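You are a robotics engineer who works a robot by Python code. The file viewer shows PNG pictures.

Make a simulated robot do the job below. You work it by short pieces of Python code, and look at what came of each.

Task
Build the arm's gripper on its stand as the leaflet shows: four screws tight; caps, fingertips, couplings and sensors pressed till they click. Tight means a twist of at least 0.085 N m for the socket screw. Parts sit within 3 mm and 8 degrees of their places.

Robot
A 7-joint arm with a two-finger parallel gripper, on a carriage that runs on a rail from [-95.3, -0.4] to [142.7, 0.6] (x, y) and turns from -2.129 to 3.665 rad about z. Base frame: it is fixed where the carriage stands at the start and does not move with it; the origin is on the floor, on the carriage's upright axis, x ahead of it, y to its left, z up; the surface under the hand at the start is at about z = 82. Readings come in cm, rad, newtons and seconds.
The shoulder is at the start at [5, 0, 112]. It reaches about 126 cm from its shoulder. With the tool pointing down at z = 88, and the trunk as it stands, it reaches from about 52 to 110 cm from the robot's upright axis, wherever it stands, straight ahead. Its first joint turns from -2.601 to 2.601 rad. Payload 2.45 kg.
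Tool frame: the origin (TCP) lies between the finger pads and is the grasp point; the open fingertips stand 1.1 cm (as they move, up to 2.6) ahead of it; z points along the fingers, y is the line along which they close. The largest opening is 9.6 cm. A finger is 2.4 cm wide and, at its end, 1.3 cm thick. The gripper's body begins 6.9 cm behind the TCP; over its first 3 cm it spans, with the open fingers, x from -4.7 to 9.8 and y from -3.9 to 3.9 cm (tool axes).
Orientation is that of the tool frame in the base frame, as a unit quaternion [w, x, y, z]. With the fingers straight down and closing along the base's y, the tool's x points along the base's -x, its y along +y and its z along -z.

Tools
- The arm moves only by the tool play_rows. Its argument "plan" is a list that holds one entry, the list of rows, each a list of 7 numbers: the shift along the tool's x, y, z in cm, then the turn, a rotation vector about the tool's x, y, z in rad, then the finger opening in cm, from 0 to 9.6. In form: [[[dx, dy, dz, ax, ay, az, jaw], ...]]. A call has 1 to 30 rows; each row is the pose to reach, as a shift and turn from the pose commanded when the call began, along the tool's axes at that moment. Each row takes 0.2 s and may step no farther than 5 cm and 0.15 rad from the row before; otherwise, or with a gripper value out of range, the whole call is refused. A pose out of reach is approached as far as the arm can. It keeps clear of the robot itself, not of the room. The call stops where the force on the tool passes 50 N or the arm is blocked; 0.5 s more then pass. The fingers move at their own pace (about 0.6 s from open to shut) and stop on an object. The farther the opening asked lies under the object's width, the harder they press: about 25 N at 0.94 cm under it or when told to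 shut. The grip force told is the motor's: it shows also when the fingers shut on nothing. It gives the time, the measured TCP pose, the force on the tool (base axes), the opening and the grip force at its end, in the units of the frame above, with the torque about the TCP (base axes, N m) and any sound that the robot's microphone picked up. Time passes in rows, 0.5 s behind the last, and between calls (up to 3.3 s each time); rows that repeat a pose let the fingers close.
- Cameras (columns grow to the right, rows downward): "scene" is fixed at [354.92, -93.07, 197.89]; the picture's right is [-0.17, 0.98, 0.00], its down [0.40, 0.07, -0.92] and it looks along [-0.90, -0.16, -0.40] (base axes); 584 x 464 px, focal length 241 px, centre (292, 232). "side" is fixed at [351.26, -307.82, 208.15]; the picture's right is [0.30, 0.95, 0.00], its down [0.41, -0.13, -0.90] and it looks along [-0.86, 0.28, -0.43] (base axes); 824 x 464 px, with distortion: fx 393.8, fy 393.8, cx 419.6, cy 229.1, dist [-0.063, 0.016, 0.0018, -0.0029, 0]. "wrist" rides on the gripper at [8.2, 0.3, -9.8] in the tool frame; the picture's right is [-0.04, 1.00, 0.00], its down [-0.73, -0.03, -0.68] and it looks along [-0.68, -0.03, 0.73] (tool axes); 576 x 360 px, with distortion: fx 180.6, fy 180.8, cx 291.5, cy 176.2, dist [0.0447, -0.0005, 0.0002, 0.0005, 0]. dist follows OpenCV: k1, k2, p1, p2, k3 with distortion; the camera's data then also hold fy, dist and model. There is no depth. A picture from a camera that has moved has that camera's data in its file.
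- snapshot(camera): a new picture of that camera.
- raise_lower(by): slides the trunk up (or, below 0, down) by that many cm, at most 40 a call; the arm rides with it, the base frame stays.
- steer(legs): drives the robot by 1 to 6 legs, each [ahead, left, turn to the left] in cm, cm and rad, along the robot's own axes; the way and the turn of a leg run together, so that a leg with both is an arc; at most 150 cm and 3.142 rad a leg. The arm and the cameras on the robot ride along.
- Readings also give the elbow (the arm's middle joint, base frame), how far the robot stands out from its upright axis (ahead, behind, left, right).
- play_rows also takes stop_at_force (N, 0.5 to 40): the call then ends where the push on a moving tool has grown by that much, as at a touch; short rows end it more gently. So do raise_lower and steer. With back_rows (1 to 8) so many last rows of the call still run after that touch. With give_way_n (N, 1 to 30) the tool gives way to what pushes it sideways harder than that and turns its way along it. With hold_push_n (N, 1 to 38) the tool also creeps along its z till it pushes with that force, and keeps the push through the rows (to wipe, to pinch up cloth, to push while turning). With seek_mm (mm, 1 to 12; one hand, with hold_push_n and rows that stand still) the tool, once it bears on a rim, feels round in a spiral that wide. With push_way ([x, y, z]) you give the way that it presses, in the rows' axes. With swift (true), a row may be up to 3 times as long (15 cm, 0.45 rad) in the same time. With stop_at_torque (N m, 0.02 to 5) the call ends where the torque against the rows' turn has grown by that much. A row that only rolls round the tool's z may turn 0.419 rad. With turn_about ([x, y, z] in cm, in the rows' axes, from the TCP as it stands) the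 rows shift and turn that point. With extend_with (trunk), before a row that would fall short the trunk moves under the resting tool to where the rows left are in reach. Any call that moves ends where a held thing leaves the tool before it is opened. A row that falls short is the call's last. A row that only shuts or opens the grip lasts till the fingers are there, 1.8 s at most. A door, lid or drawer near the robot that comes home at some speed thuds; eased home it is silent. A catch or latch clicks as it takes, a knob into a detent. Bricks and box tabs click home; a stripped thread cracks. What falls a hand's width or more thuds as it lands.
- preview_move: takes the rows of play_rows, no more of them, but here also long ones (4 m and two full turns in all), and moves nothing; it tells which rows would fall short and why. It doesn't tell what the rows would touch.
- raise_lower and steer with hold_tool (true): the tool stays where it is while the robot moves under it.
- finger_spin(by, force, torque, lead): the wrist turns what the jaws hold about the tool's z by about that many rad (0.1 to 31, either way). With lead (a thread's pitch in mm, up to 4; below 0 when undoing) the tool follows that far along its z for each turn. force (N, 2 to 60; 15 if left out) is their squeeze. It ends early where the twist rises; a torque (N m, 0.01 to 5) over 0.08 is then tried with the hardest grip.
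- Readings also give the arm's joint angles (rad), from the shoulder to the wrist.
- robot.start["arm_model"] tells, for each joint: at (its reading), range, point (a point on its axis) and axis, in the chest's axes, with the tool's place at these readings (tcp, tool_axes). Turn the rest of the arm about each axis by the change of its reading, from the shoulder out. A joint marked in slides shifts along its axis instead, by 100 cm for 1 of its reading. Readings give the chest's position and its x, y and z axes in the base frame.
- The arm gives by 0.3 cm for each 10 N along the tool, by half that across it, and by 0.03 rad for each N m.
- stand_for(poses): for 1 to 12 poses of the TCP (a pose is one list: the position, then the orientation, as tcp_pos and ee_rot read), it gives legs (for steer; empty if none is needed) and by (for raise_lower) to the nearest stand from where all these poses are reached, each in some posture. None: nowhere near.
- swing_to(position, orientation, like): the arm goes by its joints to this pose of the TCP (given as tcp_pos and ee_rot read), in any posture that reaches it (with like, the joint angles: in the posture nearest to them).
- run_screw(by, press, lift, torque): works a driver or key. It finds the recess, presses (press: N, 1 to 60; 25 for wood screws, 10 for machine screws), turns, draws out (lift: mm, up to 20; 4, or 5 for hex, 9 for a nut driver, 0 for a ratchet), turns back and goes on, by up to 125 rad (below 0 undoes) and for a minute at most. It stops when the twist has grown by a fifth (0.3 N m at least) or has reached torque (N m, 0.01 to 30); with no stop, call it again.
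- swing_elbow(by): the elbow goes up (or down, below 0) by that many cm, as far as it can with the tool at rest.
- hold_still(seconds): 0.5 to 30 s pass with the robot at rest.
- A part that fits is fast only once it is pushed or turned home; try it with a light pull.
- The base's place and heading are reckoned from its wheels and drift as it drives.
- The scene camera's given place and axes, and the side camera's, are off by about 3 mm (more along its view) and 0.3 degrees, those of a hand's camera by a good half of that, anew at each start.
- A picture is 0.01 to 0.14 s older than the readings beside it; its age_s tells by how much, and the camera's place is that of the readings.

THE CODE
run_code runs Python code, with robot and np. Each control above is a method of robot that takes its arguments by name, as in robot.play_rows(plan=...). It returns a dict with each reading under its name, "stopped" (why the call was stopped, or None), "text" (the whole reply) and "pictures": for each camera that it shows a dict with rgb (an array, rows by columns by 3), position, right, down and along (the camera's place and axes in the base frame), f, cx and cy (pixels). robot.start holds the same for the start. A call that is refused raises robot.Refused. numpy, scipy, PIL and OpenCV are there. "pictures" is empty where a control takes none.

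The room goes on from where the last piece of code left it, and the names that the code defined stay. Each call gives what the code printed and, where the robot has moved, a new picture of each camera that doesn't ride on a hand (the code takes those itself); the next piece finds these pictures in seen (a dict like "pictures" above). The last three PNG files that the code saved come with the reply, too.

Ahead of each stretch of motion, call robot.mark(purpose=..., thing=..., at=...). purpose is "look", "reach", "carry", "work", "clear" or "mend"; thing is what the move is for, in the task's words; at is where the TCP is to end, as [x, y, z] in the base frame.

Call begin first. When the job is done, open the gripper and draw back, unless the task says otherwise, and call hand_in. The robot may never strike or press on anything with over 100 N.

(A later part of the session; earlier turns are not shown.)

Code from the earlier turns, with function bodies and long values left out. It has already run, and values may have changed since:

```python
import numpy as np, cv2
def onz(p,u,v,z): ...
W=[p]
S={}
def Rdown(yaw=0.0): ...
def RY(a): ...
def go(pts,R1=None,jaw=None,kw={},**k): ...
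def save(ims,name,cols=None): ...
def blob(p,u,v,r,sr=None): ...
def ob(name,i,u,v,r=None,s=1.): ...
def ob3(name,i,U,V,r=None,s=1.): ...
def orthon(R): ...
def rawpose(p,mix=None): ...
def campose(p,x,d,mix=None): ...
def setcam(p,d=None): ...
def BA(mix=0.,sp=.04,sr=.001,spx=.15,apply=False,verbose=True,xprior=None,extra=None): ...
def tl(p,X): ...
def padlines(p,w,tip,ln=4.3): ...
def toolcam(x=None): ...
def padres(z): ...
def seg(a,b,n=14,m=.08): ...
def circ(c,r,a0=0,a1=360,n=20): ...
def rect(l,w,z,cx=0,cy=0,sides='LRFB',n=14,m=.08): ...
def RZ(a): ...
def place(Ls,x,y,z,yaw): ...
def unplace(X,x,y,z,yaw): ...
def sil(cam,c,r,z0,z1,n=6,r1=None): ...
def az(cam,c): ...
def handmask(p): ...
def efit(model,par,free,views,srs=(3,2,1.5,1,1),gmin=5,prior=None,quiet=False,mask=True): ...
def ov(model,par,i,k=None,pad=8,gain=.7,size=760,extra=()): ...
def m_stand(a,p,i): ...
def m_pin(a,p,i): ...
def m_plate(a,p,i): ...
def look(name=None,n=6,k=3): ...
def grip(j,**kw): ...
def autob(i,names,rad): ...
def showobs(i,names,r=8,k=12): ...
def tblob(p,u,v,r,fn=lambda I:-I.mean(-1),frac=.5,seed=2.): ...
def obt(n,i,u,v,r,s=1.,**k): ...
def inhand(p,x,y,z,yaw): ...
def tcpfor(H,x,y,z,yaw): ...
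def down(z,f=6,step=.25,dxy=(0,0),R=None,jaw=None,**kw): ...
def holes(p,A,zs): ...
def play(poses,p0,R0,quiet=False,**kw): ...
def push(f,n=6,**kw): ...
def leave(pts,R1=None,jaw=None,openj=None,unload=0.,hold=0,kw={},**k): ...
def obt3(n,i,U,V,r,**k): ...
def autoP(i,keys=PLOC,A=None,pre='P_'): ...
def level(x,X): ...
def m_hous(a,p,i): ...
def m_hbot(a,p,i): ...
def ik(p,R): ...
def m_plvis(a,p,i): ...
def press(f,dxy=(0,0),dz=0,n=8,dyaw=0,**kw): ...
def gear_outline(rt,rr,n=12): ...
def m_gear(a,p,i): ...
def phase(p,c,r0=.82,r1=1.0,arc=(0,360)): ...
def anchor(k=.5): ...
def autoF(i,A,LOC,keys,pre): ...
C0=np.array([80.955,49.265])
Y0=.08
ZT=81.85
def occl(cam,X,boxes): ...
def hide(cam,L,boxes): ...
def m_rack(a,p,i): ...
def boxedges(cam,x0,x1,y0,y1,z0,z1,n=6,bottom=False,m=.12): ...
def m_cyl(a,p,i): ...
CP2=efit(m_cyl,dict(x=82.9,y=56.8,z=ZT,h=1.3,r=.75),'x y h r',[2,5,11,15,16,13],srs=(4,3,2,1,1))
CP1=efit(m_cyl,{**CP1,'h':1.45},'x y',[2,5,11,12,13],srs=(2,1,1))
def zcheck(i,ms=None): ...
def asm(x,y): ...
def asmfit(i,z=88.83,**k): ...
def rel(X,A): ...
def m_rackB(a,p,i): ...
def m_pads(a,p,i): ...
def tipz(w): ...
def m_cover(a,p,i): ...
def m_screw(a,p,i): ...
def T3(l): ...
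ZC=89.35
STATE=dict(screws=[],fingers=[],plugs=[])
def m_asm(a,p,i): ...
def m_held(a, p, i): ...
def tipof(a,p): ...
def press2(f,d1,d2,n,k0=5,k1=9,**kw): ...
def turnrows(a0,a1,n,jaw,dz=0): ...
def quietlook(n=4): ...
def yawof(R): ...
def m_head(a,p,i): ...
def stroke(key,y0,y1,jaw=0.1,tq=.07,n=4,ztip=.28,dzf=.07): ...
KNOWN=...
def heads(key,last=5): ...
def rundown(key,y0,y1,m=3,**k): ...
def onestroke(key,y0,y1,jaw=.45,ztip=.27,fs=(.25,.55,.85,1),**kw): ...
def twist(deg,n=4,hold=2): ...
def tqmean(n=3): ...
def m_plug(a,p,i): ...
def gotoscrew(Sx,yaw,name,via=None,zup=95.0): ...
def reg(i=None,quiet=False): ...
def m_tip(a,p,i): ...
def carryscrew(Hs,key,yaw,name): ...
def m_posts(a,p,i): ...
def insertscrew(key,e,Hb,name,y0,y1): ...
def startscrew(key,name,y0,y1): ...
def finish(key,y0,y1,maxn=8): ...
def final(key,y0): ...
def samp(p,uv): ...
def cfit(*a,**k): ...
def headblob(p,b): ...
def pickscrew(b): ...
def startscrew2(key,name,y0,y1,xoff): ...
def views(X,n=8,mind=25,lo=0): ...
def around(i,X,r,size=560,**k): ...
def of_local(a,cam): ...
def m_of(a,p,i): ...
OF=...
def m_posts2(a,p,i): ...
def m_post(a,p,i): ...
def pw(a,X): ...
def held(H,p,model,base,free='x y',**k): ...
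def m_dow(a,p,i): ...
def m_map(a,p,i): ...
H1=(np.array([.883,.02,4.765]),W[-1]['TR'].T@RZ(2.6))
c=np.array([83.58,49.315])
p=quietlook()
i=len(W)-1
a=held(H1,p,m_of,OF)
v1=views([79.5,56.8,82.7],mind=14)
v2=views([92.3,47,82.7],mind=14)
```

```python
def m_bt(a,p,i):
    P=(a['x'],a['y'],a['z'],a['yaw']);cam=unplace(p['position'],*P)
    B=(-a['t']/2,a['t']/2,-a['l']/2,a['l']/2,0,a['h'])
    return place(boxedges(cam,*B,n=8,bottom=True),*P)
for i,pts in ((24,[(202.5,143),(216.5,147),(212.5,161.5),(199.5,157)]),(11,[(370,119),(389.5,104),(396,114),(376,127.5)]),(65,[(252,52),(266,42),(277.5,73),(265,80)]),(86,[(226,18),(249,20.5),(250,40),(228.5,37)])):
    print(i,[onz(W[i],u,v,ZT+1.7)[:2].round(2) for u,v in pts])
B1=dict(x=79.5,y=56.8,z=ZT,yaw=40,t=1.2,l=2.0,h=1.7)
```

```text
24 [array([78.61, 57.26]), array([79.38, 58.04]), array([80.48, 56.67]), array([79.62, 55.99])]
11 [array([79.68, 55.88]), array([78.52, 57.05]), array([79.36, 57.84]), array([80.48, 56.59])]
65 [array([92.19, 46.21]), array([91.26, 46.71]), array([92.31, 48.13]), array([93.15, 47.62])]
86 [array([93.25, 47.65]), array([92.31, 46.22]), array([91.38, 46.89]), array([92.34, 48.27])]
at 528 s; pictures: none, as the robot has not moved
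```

```python
B1=dict(x=79.5,y=56.87,z=ZT,yaw=42,t=1.12,l=1.7,h=1.7);B2=dict(x=92.27,y=47.2,z=ZT,yaw=-33,t=1.12,l=1.7,h=1.7)
v1=[24,11,68,106,115,5,128];v2=[65,86,90,95,64]
B1=efit(m_bt,B1,'x y yaw t l h',v1,srs=(2.5,2,1.5,1,1));B2=efit(m_bt,dict(B2,h=B1['h']),'x y yaw t l',v2,srs=(2.5,2,1.5,1,1))
print(CP1,CP2)
CP2=cfit(m_cyl,CP2,'x y r h',[24,11,106,115,128,126],srs=(2,1.5,1,1));CP1=cfit(m_cyl,CP1,'x y r h',[106,115,128,126,117],srs=(2,1.5,1,1))
save([ov(m_bt,B1,i,size=440,gain=.6) for i in v1[:4]]+[ov(m_bt,B2,i,size=440,gain=.6) for i in v2[:2]]+[ov(m_cyl,CP2,i,size=440,gain=None) for i in (24,128)],'a.png',4)
```

```text
x=79.584(0.002) y=56.863(0.003) yaw=41.193(0.238) t=1.150(0.005) l=1.770(0.004) h=1.621(0.005) | n 378 rms 0.25
x=92.287(0.002) y=47.219(0.002) yaw=-35.185(0.193) t=1.184(0.004) l=1.741(0.005) | n 217 rms 0.30
{'x': np.float64(81.8344839154553), 'y': np.float64(67.41490882561632), 'z': 81.85, 'h': 1.45, 'r': np.float64(0.7772264204146664)} {'x': np.float64(83.50009882102822), 'y': np.float64(57.11139587708605), 'z': 81.85, 'h': np.float64(1.4448633279124514), 'r': np.float64(0.7817884927813713)}
x=83.470(0.004) y=57.070(0.004) r=0.733(0.003) h=1.504(0.009) | n 140 rms 0.23
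x=81.799(0.005) y=67.380(0.008) r=0.717(0.005) h=1.428(0.015) | n 139 rms 0.24
at 528 s; pictures: a.png
```

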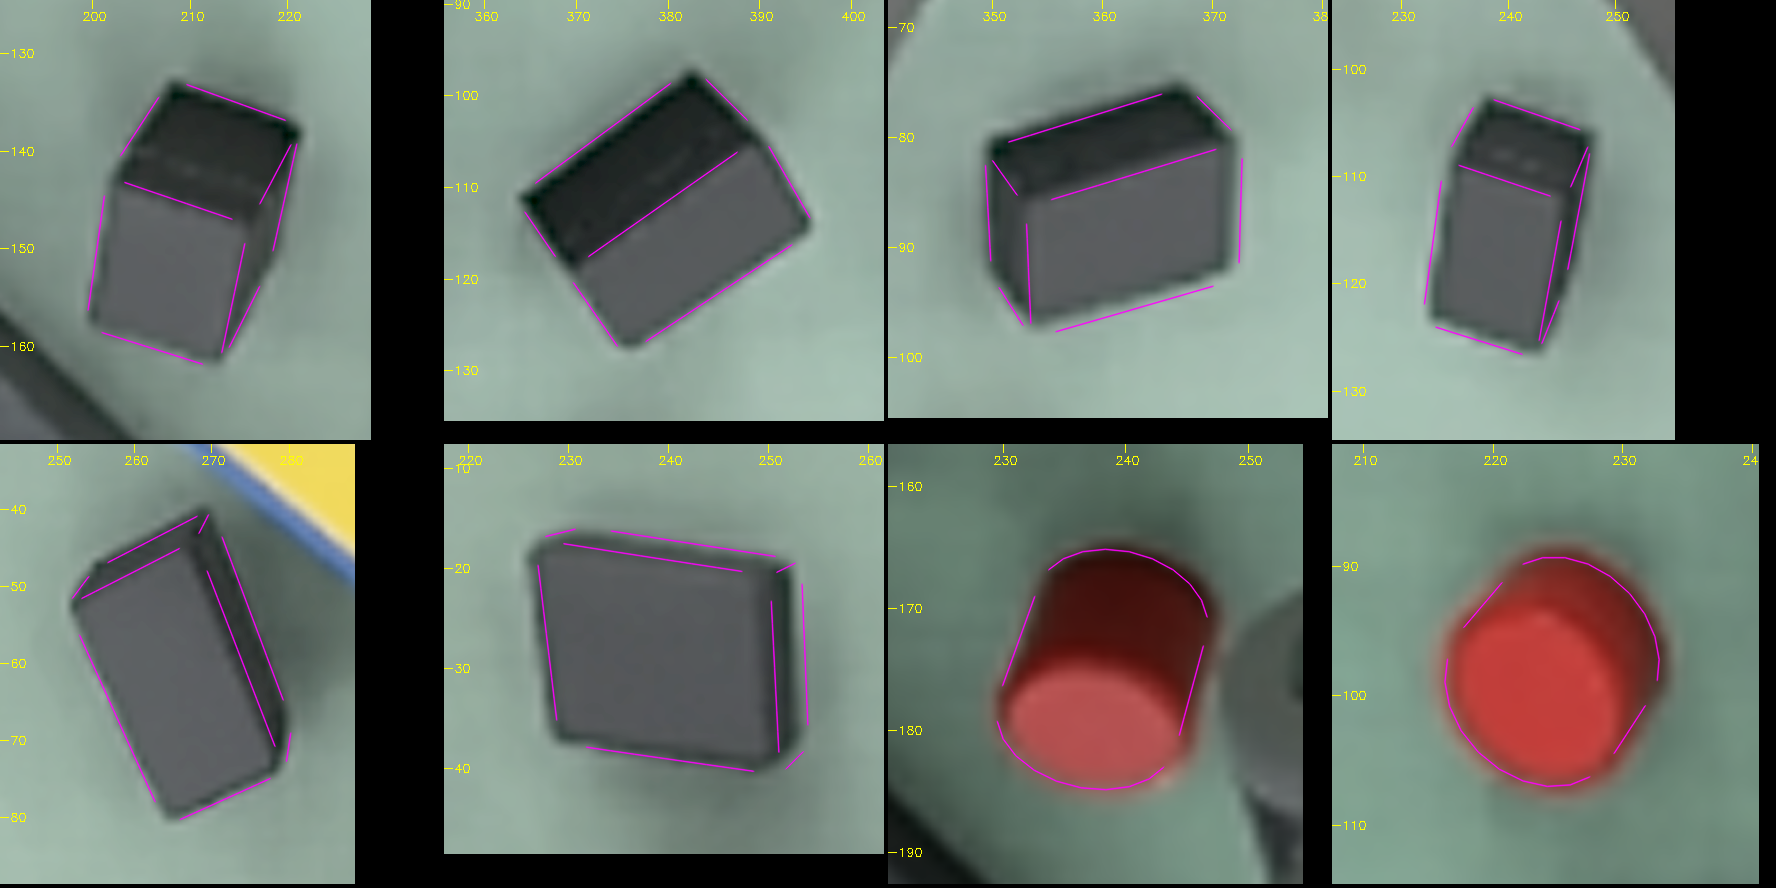

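```python
CAP=dict(z=ZT,h=1.47,r=.775);CP1=dict(CAP,x=81.81,y=67.39);CP2=dict(CAP,x=83.48,y=57.09)
BT=dict(z=ZT,t=1.16,l=1.76,h=1.62);B1={**B1,**BT};B2={**B2,**BT}
S['cp'][:2]=S['p'][:2];q=S['cp'].copy()
robot.mark(purpose="clear",thing="orange finger",at=[q[0],q[1],98.5])
leave([[q[0],q[1],98.5]],openj=2.6,v=2.5,unload=.12)
p=quietlook();anchor(.5);i=len(W)-1
FR_=efit(m_of,dict(OF,x=C0[0]+2.54,y=C0[1],z=ZC+.12,yaw=0),'x y yaw',[i],srs=(2,1.5,1),prior=dict(yaw=1));print('right finger',FR_['x']-C0[0],FR_['y']-C0[1])
b=efit(m_cyl,CP2,'x y',[i],srs=(2,1.5,1))
t=np.array([CP2['x']+.5,CP2['y'],ZT+.45+2.59])
robot.mark(purpose="reach",thing="red cap",at=t.tolist())
go([[t[0]-.2,t[1]-.5,98.4],[t[0],t[1],87.0]],Rdown(180),jaw=2.8,rad=4)
p=look('w.png');i=len(W)-1
b=efit(m_cyl,CP2,'x y',[i],srs=(2,1.5,1));save([ov(m_of,FR_,i-1,size=700,gain=None,pad=15),ov(m_cyl,b,i,size=600,gain=None,pad=15)],'a.png')
```

```text
time_s: 530.2 | tcp_pos: [82.51, 49.34, 98.4] | ee_rot: [-0.006, 1.0, -0.005, 0.001] | force: [0.1, -0.4, -0.2] | wrist_torque: [0.04, -0.02, 0.03] | gripper_width: 2.58 | grip_force: 0.1 | joint angles: [-0.792, 1.689, 0.113, 0.113, 0.007, -1.681, -2.334] | joints allow a turn about the tool's z of: [5.236, -0.524]
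  meas-cmd [-0.1   0.05 -0.1 ] [ 0.0041 -0.0008 -0.0042]
x=83.437(0.005) y=49.334(0.007) yaw=-0.063(0.304) | n 109 rms 0.30
right finger 2.482044883135387 0.06903910480767905
x=83.424(0.009) y=57.064(0.010) | n 32 rms 0.15
time_s: 532.1 | tcp_pos: [83.83, 57.24, 86.97] | ee_rot: [0.001, 1.0, 0.002, -0.002] | force: [-0.4, -0.3, 0.0] | wrist_torque: [0.02, 0.0, 0.0] | gripper_width: 2.8 | grip_force: 0.1 | joint angles: [-0.857, 1.527, 0.147, 0.147, 0.0, -1.529, -2.279] | joints allow a turn about the tool's z of: [5.236, -0.698]
  meas-cmd [-0.15  0.15 -0.03] [-0.002  0.004  0.004]
W 130 sd 5.15
  T [83.88  57.2   86.979] rot [  -0.18   -0.24 -179.86] T-cmd [-0.1    0.11  -0.021]
x=83.526(0.008) y=57.060(0.006) | n 32 rms 0.21
at 532 s; pictures: scene, side, w.png, a.png
```

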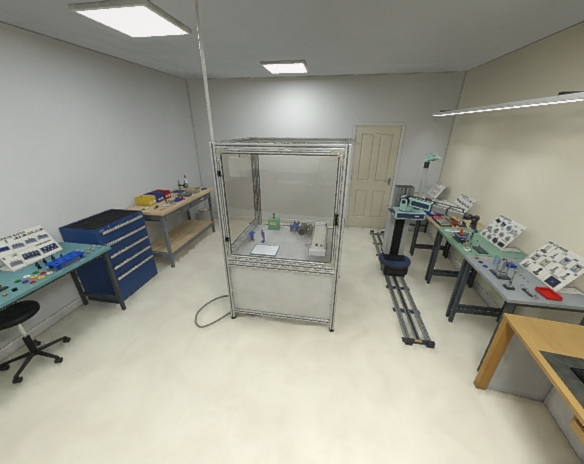

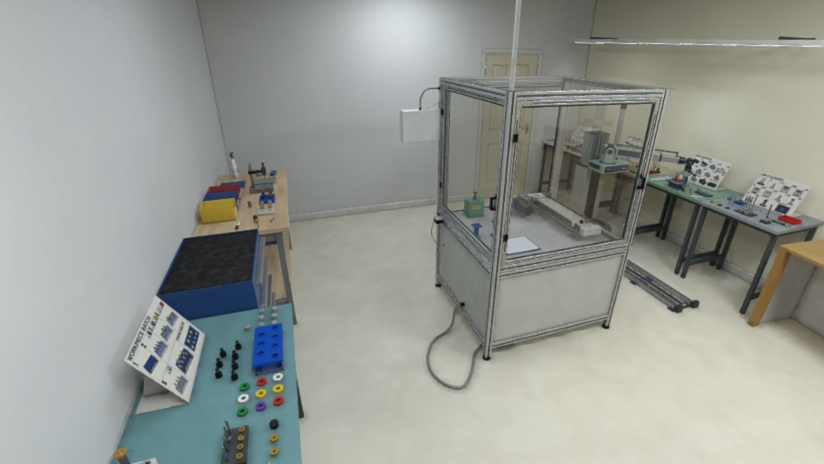

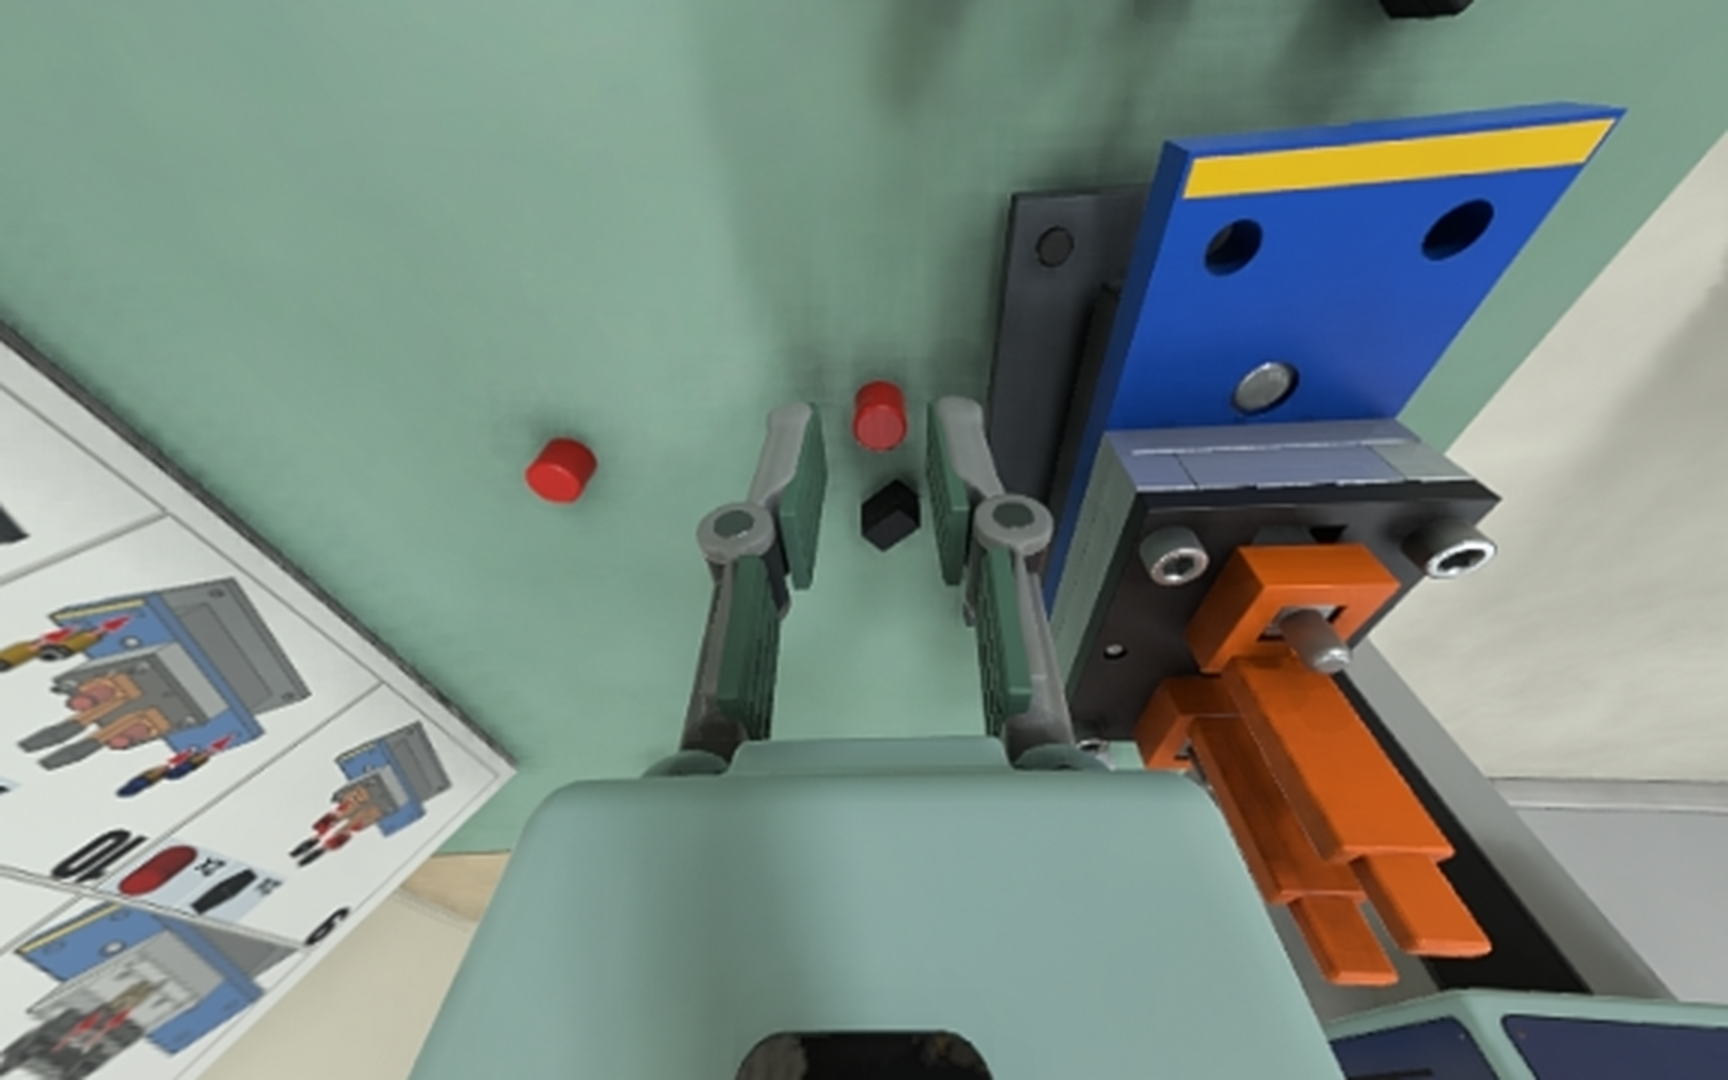

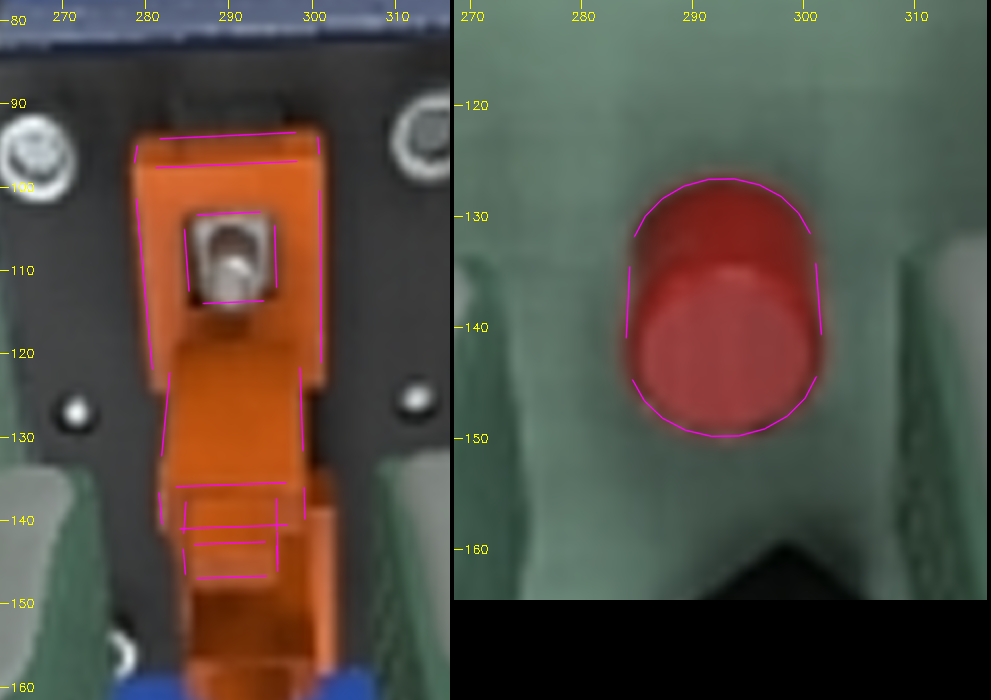

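```python
def pick(model,b,xoff,ztcp,yaw,jaw,free='x y',fit=efit,prior=None,model2=None,tol=.25):
    R=Rdown(yaw);t=np.array([b['x'],b['y'],0])+R@[xoff,0,0];t[2]=ztcp;anchor(.5)
    go([[t[0],t[1],(t[2]+S['p'][2])/2],t],R,jaw=jaw,v=1.2,base='m')
    p=look();i=len(W)-1
    b2=fit(model,b,free,[i],srs=(2,1.5,1),prior=prior);H=inhand(p,b2['x'],b2['y'],b2['z'],b2.get('yaw',yaw));print('open',H[0])
    im=ov(model,b2,i,size=600,gain=.7,pad=15)
    if abs(H[0][1])>tol: save([im],'a.png');return None
    grip(0.);p=look('w.png');i=len(W)-1
    X=tl(p,[H[0][0],0,H[0][2]]);b3=dict(b2,x=X[0],y=X[1]);m2=model2 or model
    b3=fit(m2,b3,free,[i],srs=(1.5,1,1),prior=prior);H3=inhand(p,b3['x'],b3['y'],b3['z'],b3.get('yaw',yaw));print('shut',H3[0])
    save([im,ov(m2,b3,i,size=600,gain=.7,pad=15)],'a.png');return H,H3
def m_cyl2(a,p,i):
    c=[a['x'],a['y']];A=az(p['position'],c);z0=a['z'];z1=z0+a['h']
    return [circ([*c,z0],a['r'],A+125,A+235,10),circ([*c,z1-.05],a['r']-.02,A-55,A+55,10)]
Ho,Hc=pick(m_cyl,b,.5,ZT+.5+2.59,180,2.4,model2=m_cyl2)
```

```text
time_s: 533.1 | tcp_pos: [83.96, 57.26, 85.06] | ee_rot: [0.001, 1.0, 0.002, -0.001] | force: [-0.7, -0.2, 0.6] | wrist_torque: [-0.02, 0.02, -0.01] | gripper_width: 2.4 | grip_force: 0.1 | joint angles: [-0.853, 1.499, 0.147, 0.147, 0.0, -1.501, -2.281] | joints allow a turn about the tool's z of: [5.236, -0.698]
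  meas-cmd [-0.12  0.25  0.11] [-0.0033  0.003   0.0052]
W 131 sd 3.42
  T [84.066 57.178 85.008] rot [  -0.13   -0.13 -179.86] T-cmd [-0.012  0.17   0.058]
x=83.498(0.009) y=57.072(0.006) | n 32 rms 0.26
open [-0.5637024   0.09982822  3.15920394]
time_s: 533.9 | tcp_pos: [83.95, 57.26, 85.06] | ee_rot: [0.001, 1.0, 0.002, -0.001] | force: [-0.4, 0.1, -0.5] | mean force: [0.07, 0.14, 0.15] | wrist_torque: [0.01, -0.03, 0.01] | gripper_width: 1.58 | grip_force: 25.0 | joint angles: [-0.853, 1.499, 0.147, 0.147, 0.0, -1.501, -2.281] | joints allow a turn about the tool's z of: [5.236, -0.698]
  meas-cmd [-0.13  0.25  0.11] [-0.0033  0.003   0.0052]
W 132 sd 1.98
  T [84.056 57.173 85.008] rot [  -0.12   -0.13 -179.86] T-cmd [-0.021  0.165  0.058]
x=83.485(0.008) y=57.149(0.014) | n 18 rms 0.19
shut [-0.56704665  0.0182721   3.1586402 ]
at 534 s; pictures: scene, side, w.png, a.png
```

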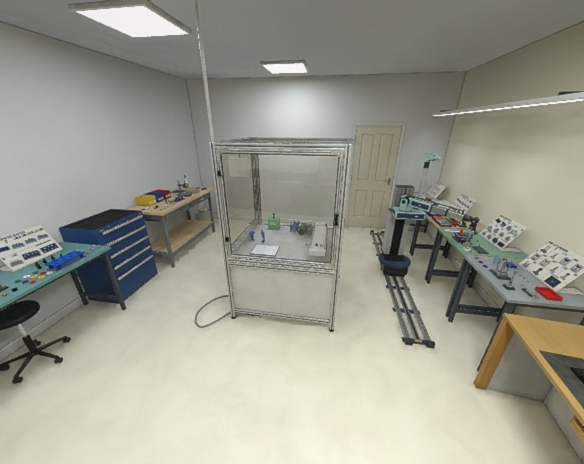

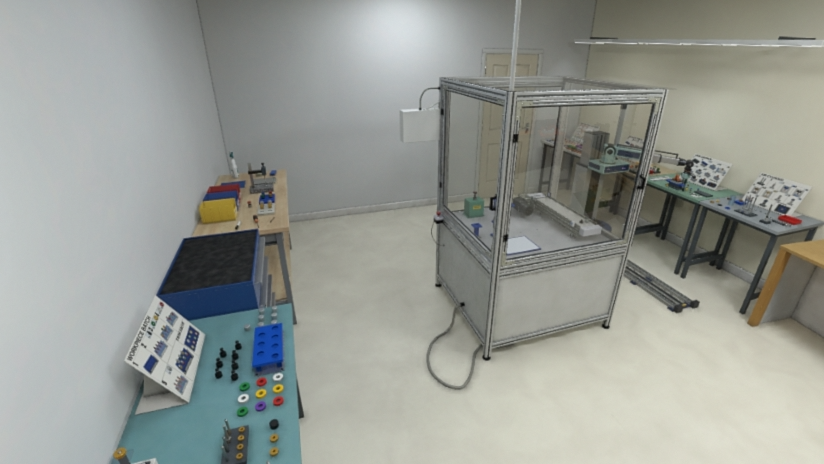

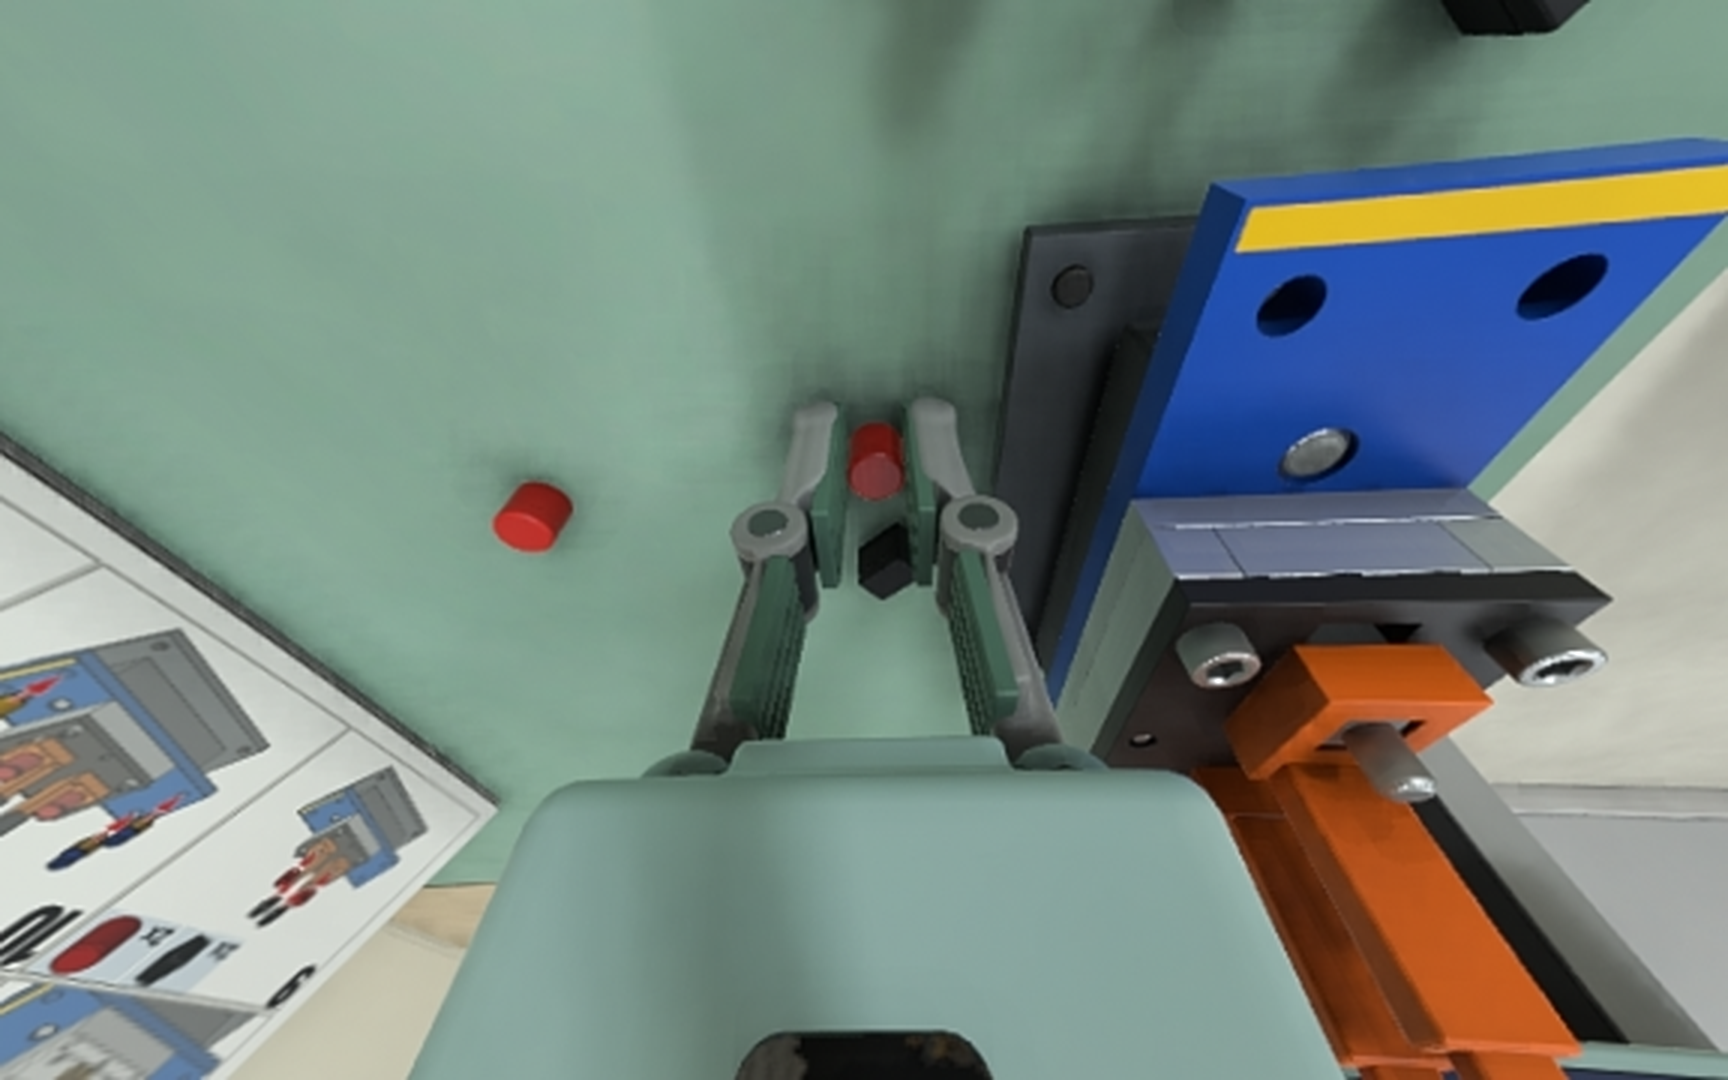

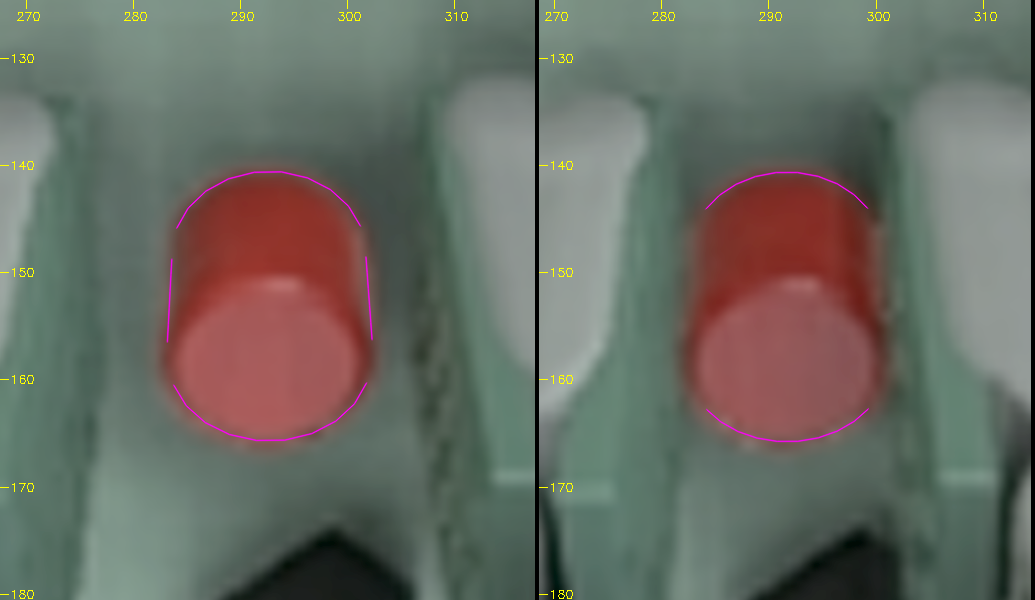

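```python
for i in (130,131,132): reg(i)
def m_pin(a,p,i):
    c=asm(a['x'],a['y']);cam=p['position'];A=az(cam,c)
    return sil(cam,c,a['rp'],ZC+1.15,ZC+a['zs'],6)+[circ([*c,ZC+a['zp']],a['rp'],A+110,A+250,8),circ([*c,ZC+a['zt']],a['rt'],A-60,A+60,8)]
PN=dict(x=2.5,y=.05,rp=.345,zp=1.1,zs=1.95,zt=2.15,rt=.25)
PN=efit(m_pin,PN,'x y rp zp zt',[128,129,130,131,132],srs=(2.5,2,1.5,1,1))
FR_=efit(m_of,FR_,'x y z yaw',[129,130,131,132],srs=(2.5,2,1.5,1,1));print(FR_['x']-C0[0],FR_['y']-C0[1],FR_['z']-ZC)
save([ov(m_pin,PN,i,size=440,gain=None,pad=8) for i in (128,129,130,132)],'a.png');save([ov(m_of,FR_,i,size=800,gain=None,pad=8) for i in (130,132)],'b.png')
```

```text
x=81.029(0.005) y=49.296(0.010) z=89.323(0.009) yaw=0.128(0.050) | n 63 rms 0.20
x=81.022(0.004) y=49.333(0.009) z=89.381(0.007) yaw=0.134(0.050) | n 60 rms 0.22
x=81.012(0.004) y=49.326(0.009) z=89.378(0.007) yaw=0.140(0.049) | n 61 rms 0.22
x=2.606(0.006) y=0.057(0.005) rp=0.344(0.002) zp=1.138(0.004) zt=2.086(0.004) | n 131 rms 0.25
x=83.511(0.003) y=49.317(0.003) z=89.578(0.001) yaw=-0.334(0.089) | n 420 rms 0.30
2.5556197509181118 0.05174154213334958 0.22802135016542024
at 534 s; pictures: a.png, b.png
```

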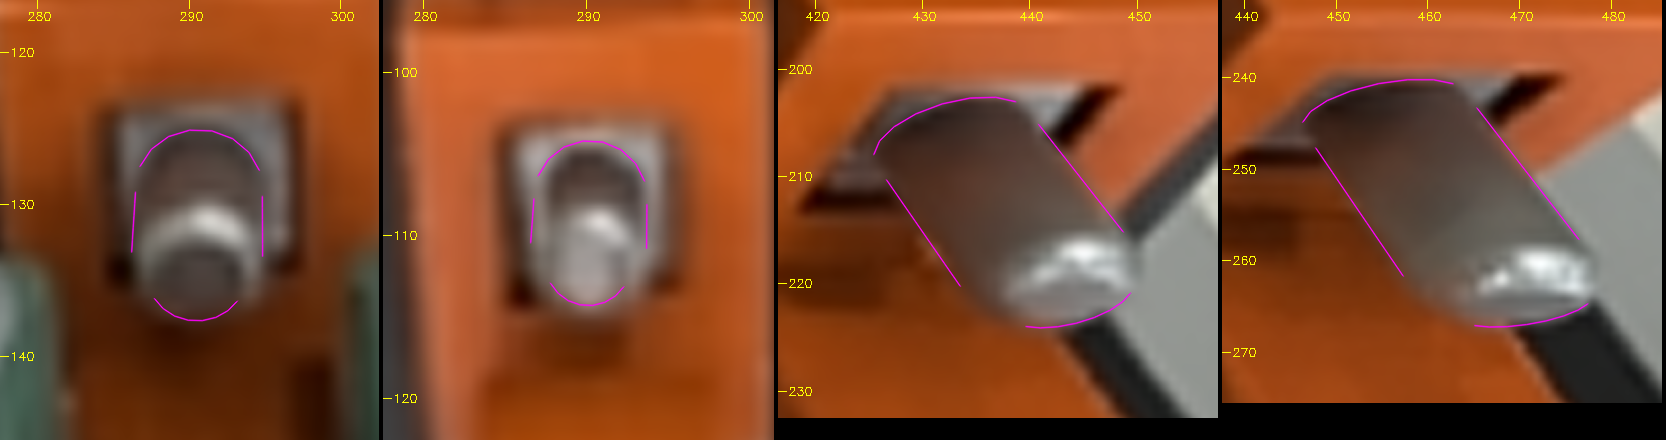

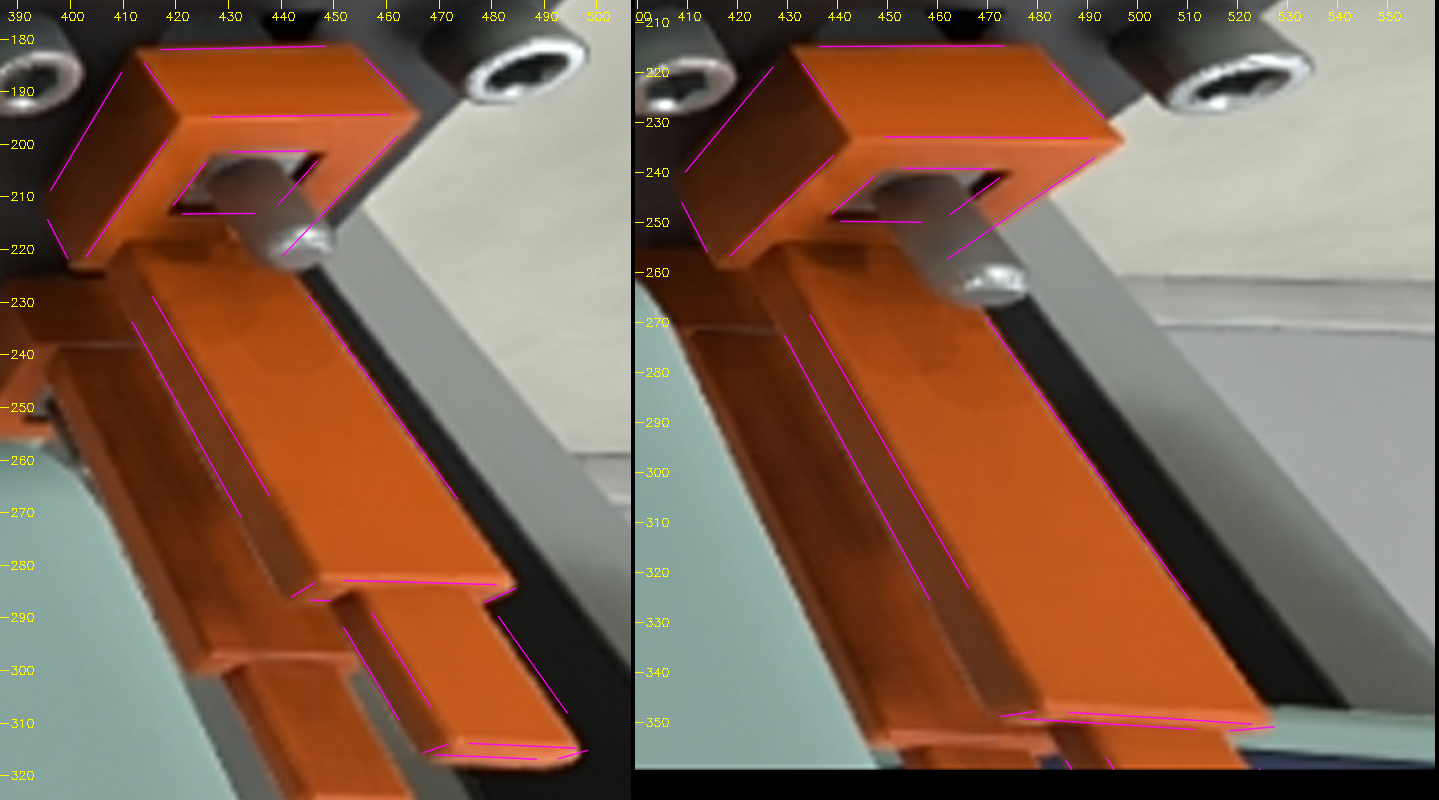

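```python
HC=(np.array([-.565,.012,3.159]),Hc[1])
PN.update(zp=1.12,zt=2.06)
c=asm(2.59,.055);t,R=tcpfor(HC,c[0],c[1],ZC+2.6,180);print(t,yawof(R))
robot.mark(purpose="carry",thing="red cap",at=[t[0],t[1],ZC+1.12+3.16])
anchor(.4);q=S['cp']
go([[q[0]+.3,q[1],95.9],[t[0]+.7,t[1]+1.5,95.8],t],R,rad=4,v=3)
p=look('w.png');i=len(W)-1;reg()
a=held(HC,p,m_cyl,CAP);print({k:round(a[k],3) for k in('x','y','z')});a2=efit(m_cyl2,a,'x y',[i],srs=(1.5,1,1))
def m_ofb(a,p,i):
    P=(a['x'],a['y'],a['z'],a['yaw']);cam=unplace(p['position'],*P);L=boxedges(cam,a['xi'],a['xo'],-a['wb'],a['wb'],0,a['hb'],n=10,bottom=True)
    L=[np.where((l[:,:1]>.2),l,np.nan) for l in L]+rect(2*a['hs'],2*a['hs'],a['hb'],sides='R',n=6,m=.15)
    return place(L,*P)
FRb=efit(m_ofb,dict(FR_,z=ZC+.18),'x y',[i],srs=(2,1.5,1,1))
Pn=efit(lambda a,p,i:m_pin(a,p,i)[:3],PN,'x y',[i],srs=(1.5,1,1));print('pin',asm(Pn['x'],Pn['y']))
save([ov(m_cyl2,a2,i,size=900,gain=None,pad=15,extra=m_pin(Pn,p,i)+m_ofb(FRb,p,i))],'a.png')
```

```text
[84.11419333 49.34137489 95.10820571] -179.86314592156546
time_s: 536.1 | tcp_pos: [84.11, 49.41, 95.22] | ee_rot: [0.001, 1.0, 0.002, -0.001] | force: [0.9, 0.8, -1.2] | wrist_torque: [-0.01, -0.01, 0.0] | gripper_width: 1.58 | grip_force: 25.0 | joint angles: [-0.778, 1.641, 0.119, 0.119, 0.0, -1.642, -2.356] | joints allow a turn about the tool's z of: [5.236, -0.524]
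  meas-cmd [-0.    0.07  0.11] [-0.0006  0.0006  0.0016]
W 133 sd 4.16
  T [84.189 49.308 95.166] rot [  -0.1    -0.15 -179.84] T-cmd [ 0.075 -0.034  0.057]
x=81.028(0.007) y=49.311(0.008) z=89.338(0.024) yaw=0.098(0.054) | n 60 rms 0.17
{'x': np.float64(83.548), 'y': np.float64(49.242), 'z': np.float64(92.019)}
x=83.539(0.008) y=49.256(0.014) | n 19 rms 0.21
x=83.480(0.007) y=49.314(0.010) | n 36 rms 0.23
x=2.642(0.018) y=0.081(0.008) | n 17 rms 0.21
pin [83.59642653 49.34982446]
at 536 s; pictures: scene, side, w.png, a.png
```

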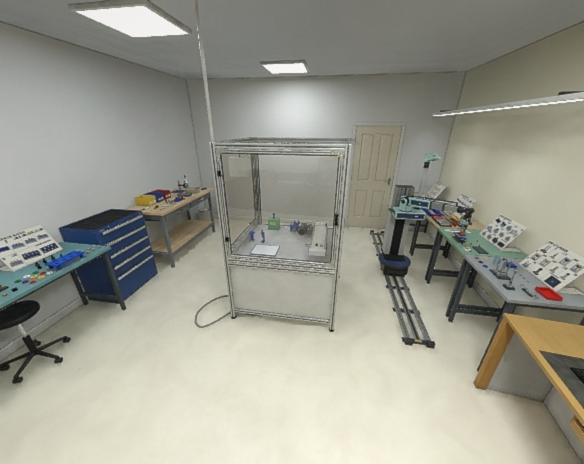

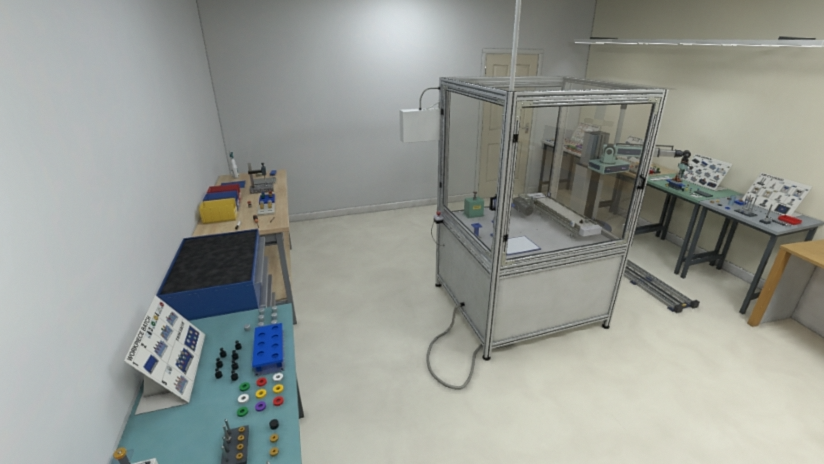

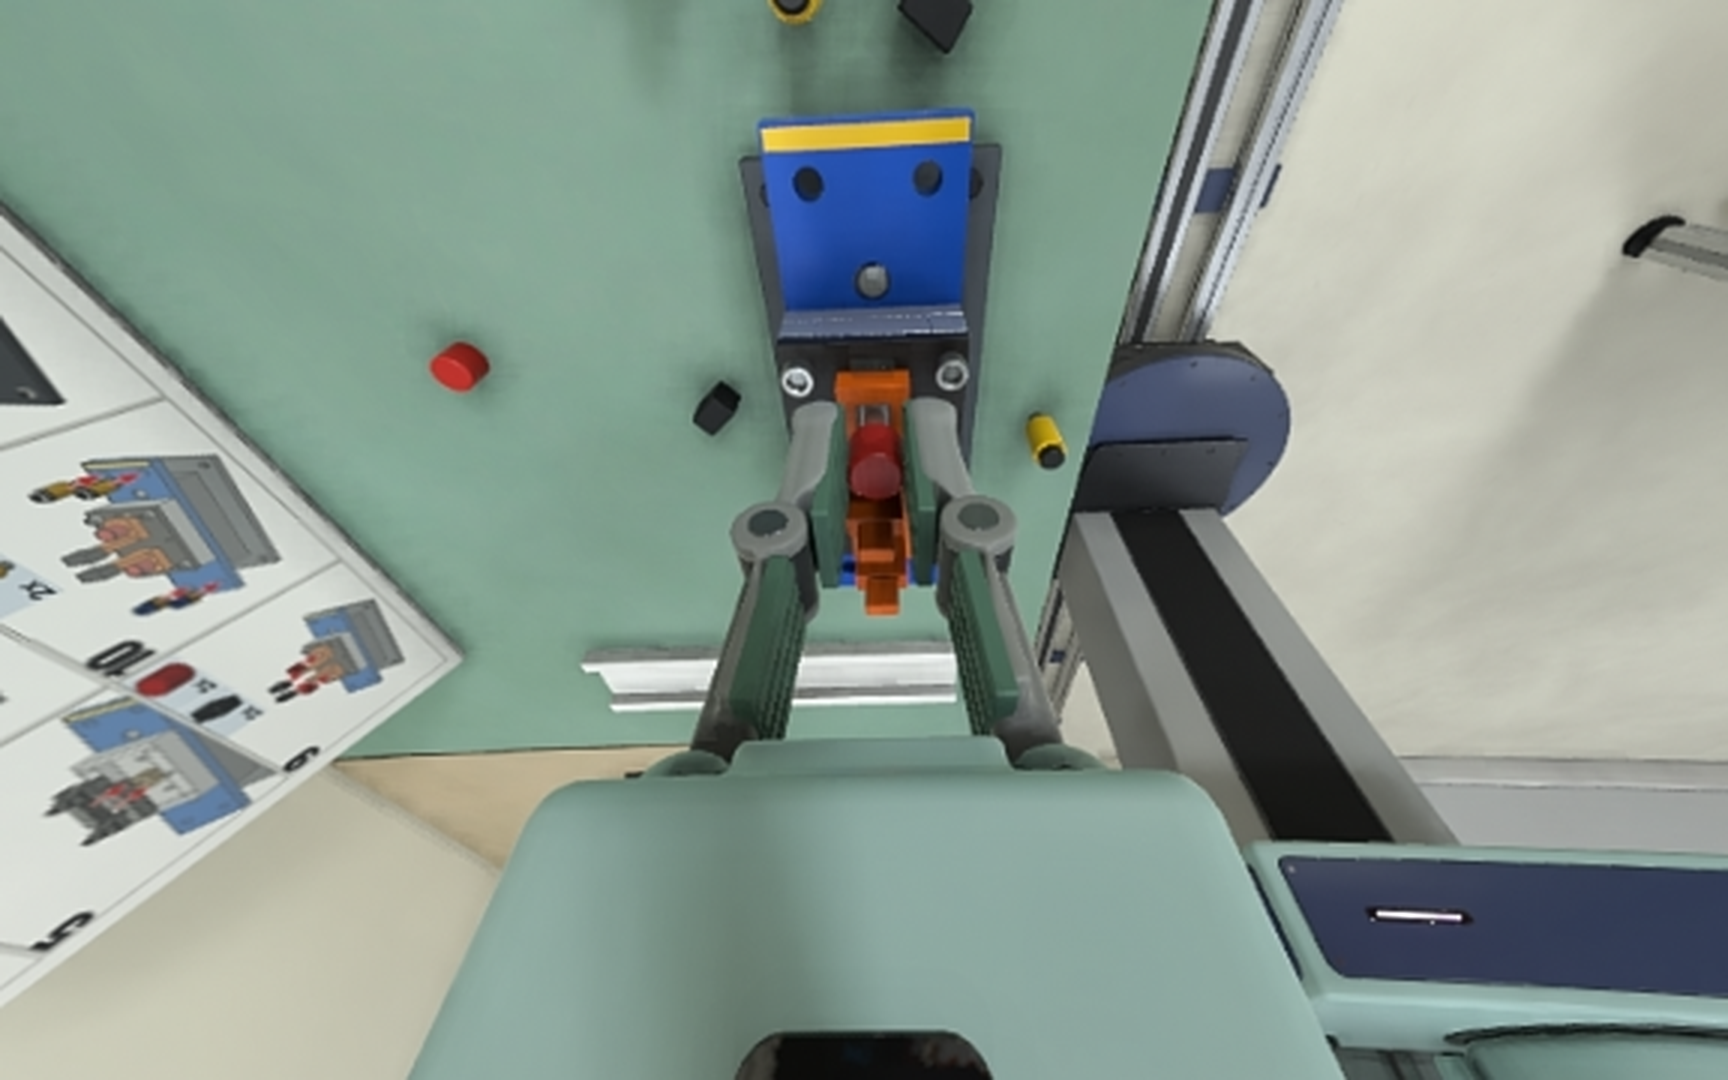

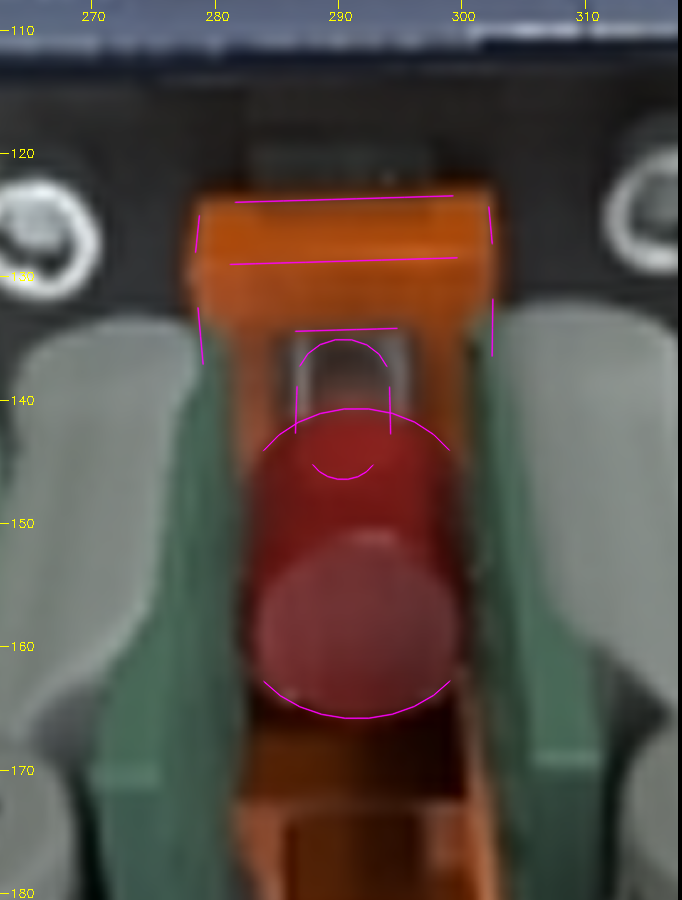

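```python
def extra(r): return [l for l in r['text'].split('\n') if l.split(':')[0] not in KNOWN]
def where(H,model=None,base=None,show=True):
    p=quietlook();i=len(W)-1;a=held(H,p,None,base or {});A=dict(x=C0[0],y=C0[1],z=ZC,yaw=Y0)
    print('by hand',rel([a['x'],a['y'],a['z']],A))
    if model:
        a2=efit(model,a,'z',[i],srs=(2,1.5,1,1),quiet=True);print('  seen z-ZC %.3f'%(a2['z']-ZC))
        if show: save([ov(model,a,i,size=700,gain=None,pad=22)],'a.png')
    return a
r=press(5,(0,.08),n=12);print(extra(r))
a=where(HC,m_cyl2,CAP)
```

```text
time_s: 538.7 | tcp_pos: [84.15, 49.46, 93.7] | ee_rot: [0.001, 1.0, 0.002, -0.001] | force: [-0.1, 0.1, 3.3] | mean force: [0.19, 0.2, 0.72] | wrist_torque: [-0.02, 0.01, 0.01] | gripper_width: 1.58 | grip_force: 25.0 | joint angles: [-0.78, 1.62, 0.119, 0.119, 0.0, -1.621, -2.356] | joints allow a turn about the tool's z of: [5.236, -0.524] | heard: snap
  meas-cmd [0.04 0.04 0.15] [-0.0006  0.0006  0.0016]
['heard: snap']
by hand [2.577 0.026 1.161]
  seen z-ZC 1.169
at 539 s; pictures: scene, side, a.png
```

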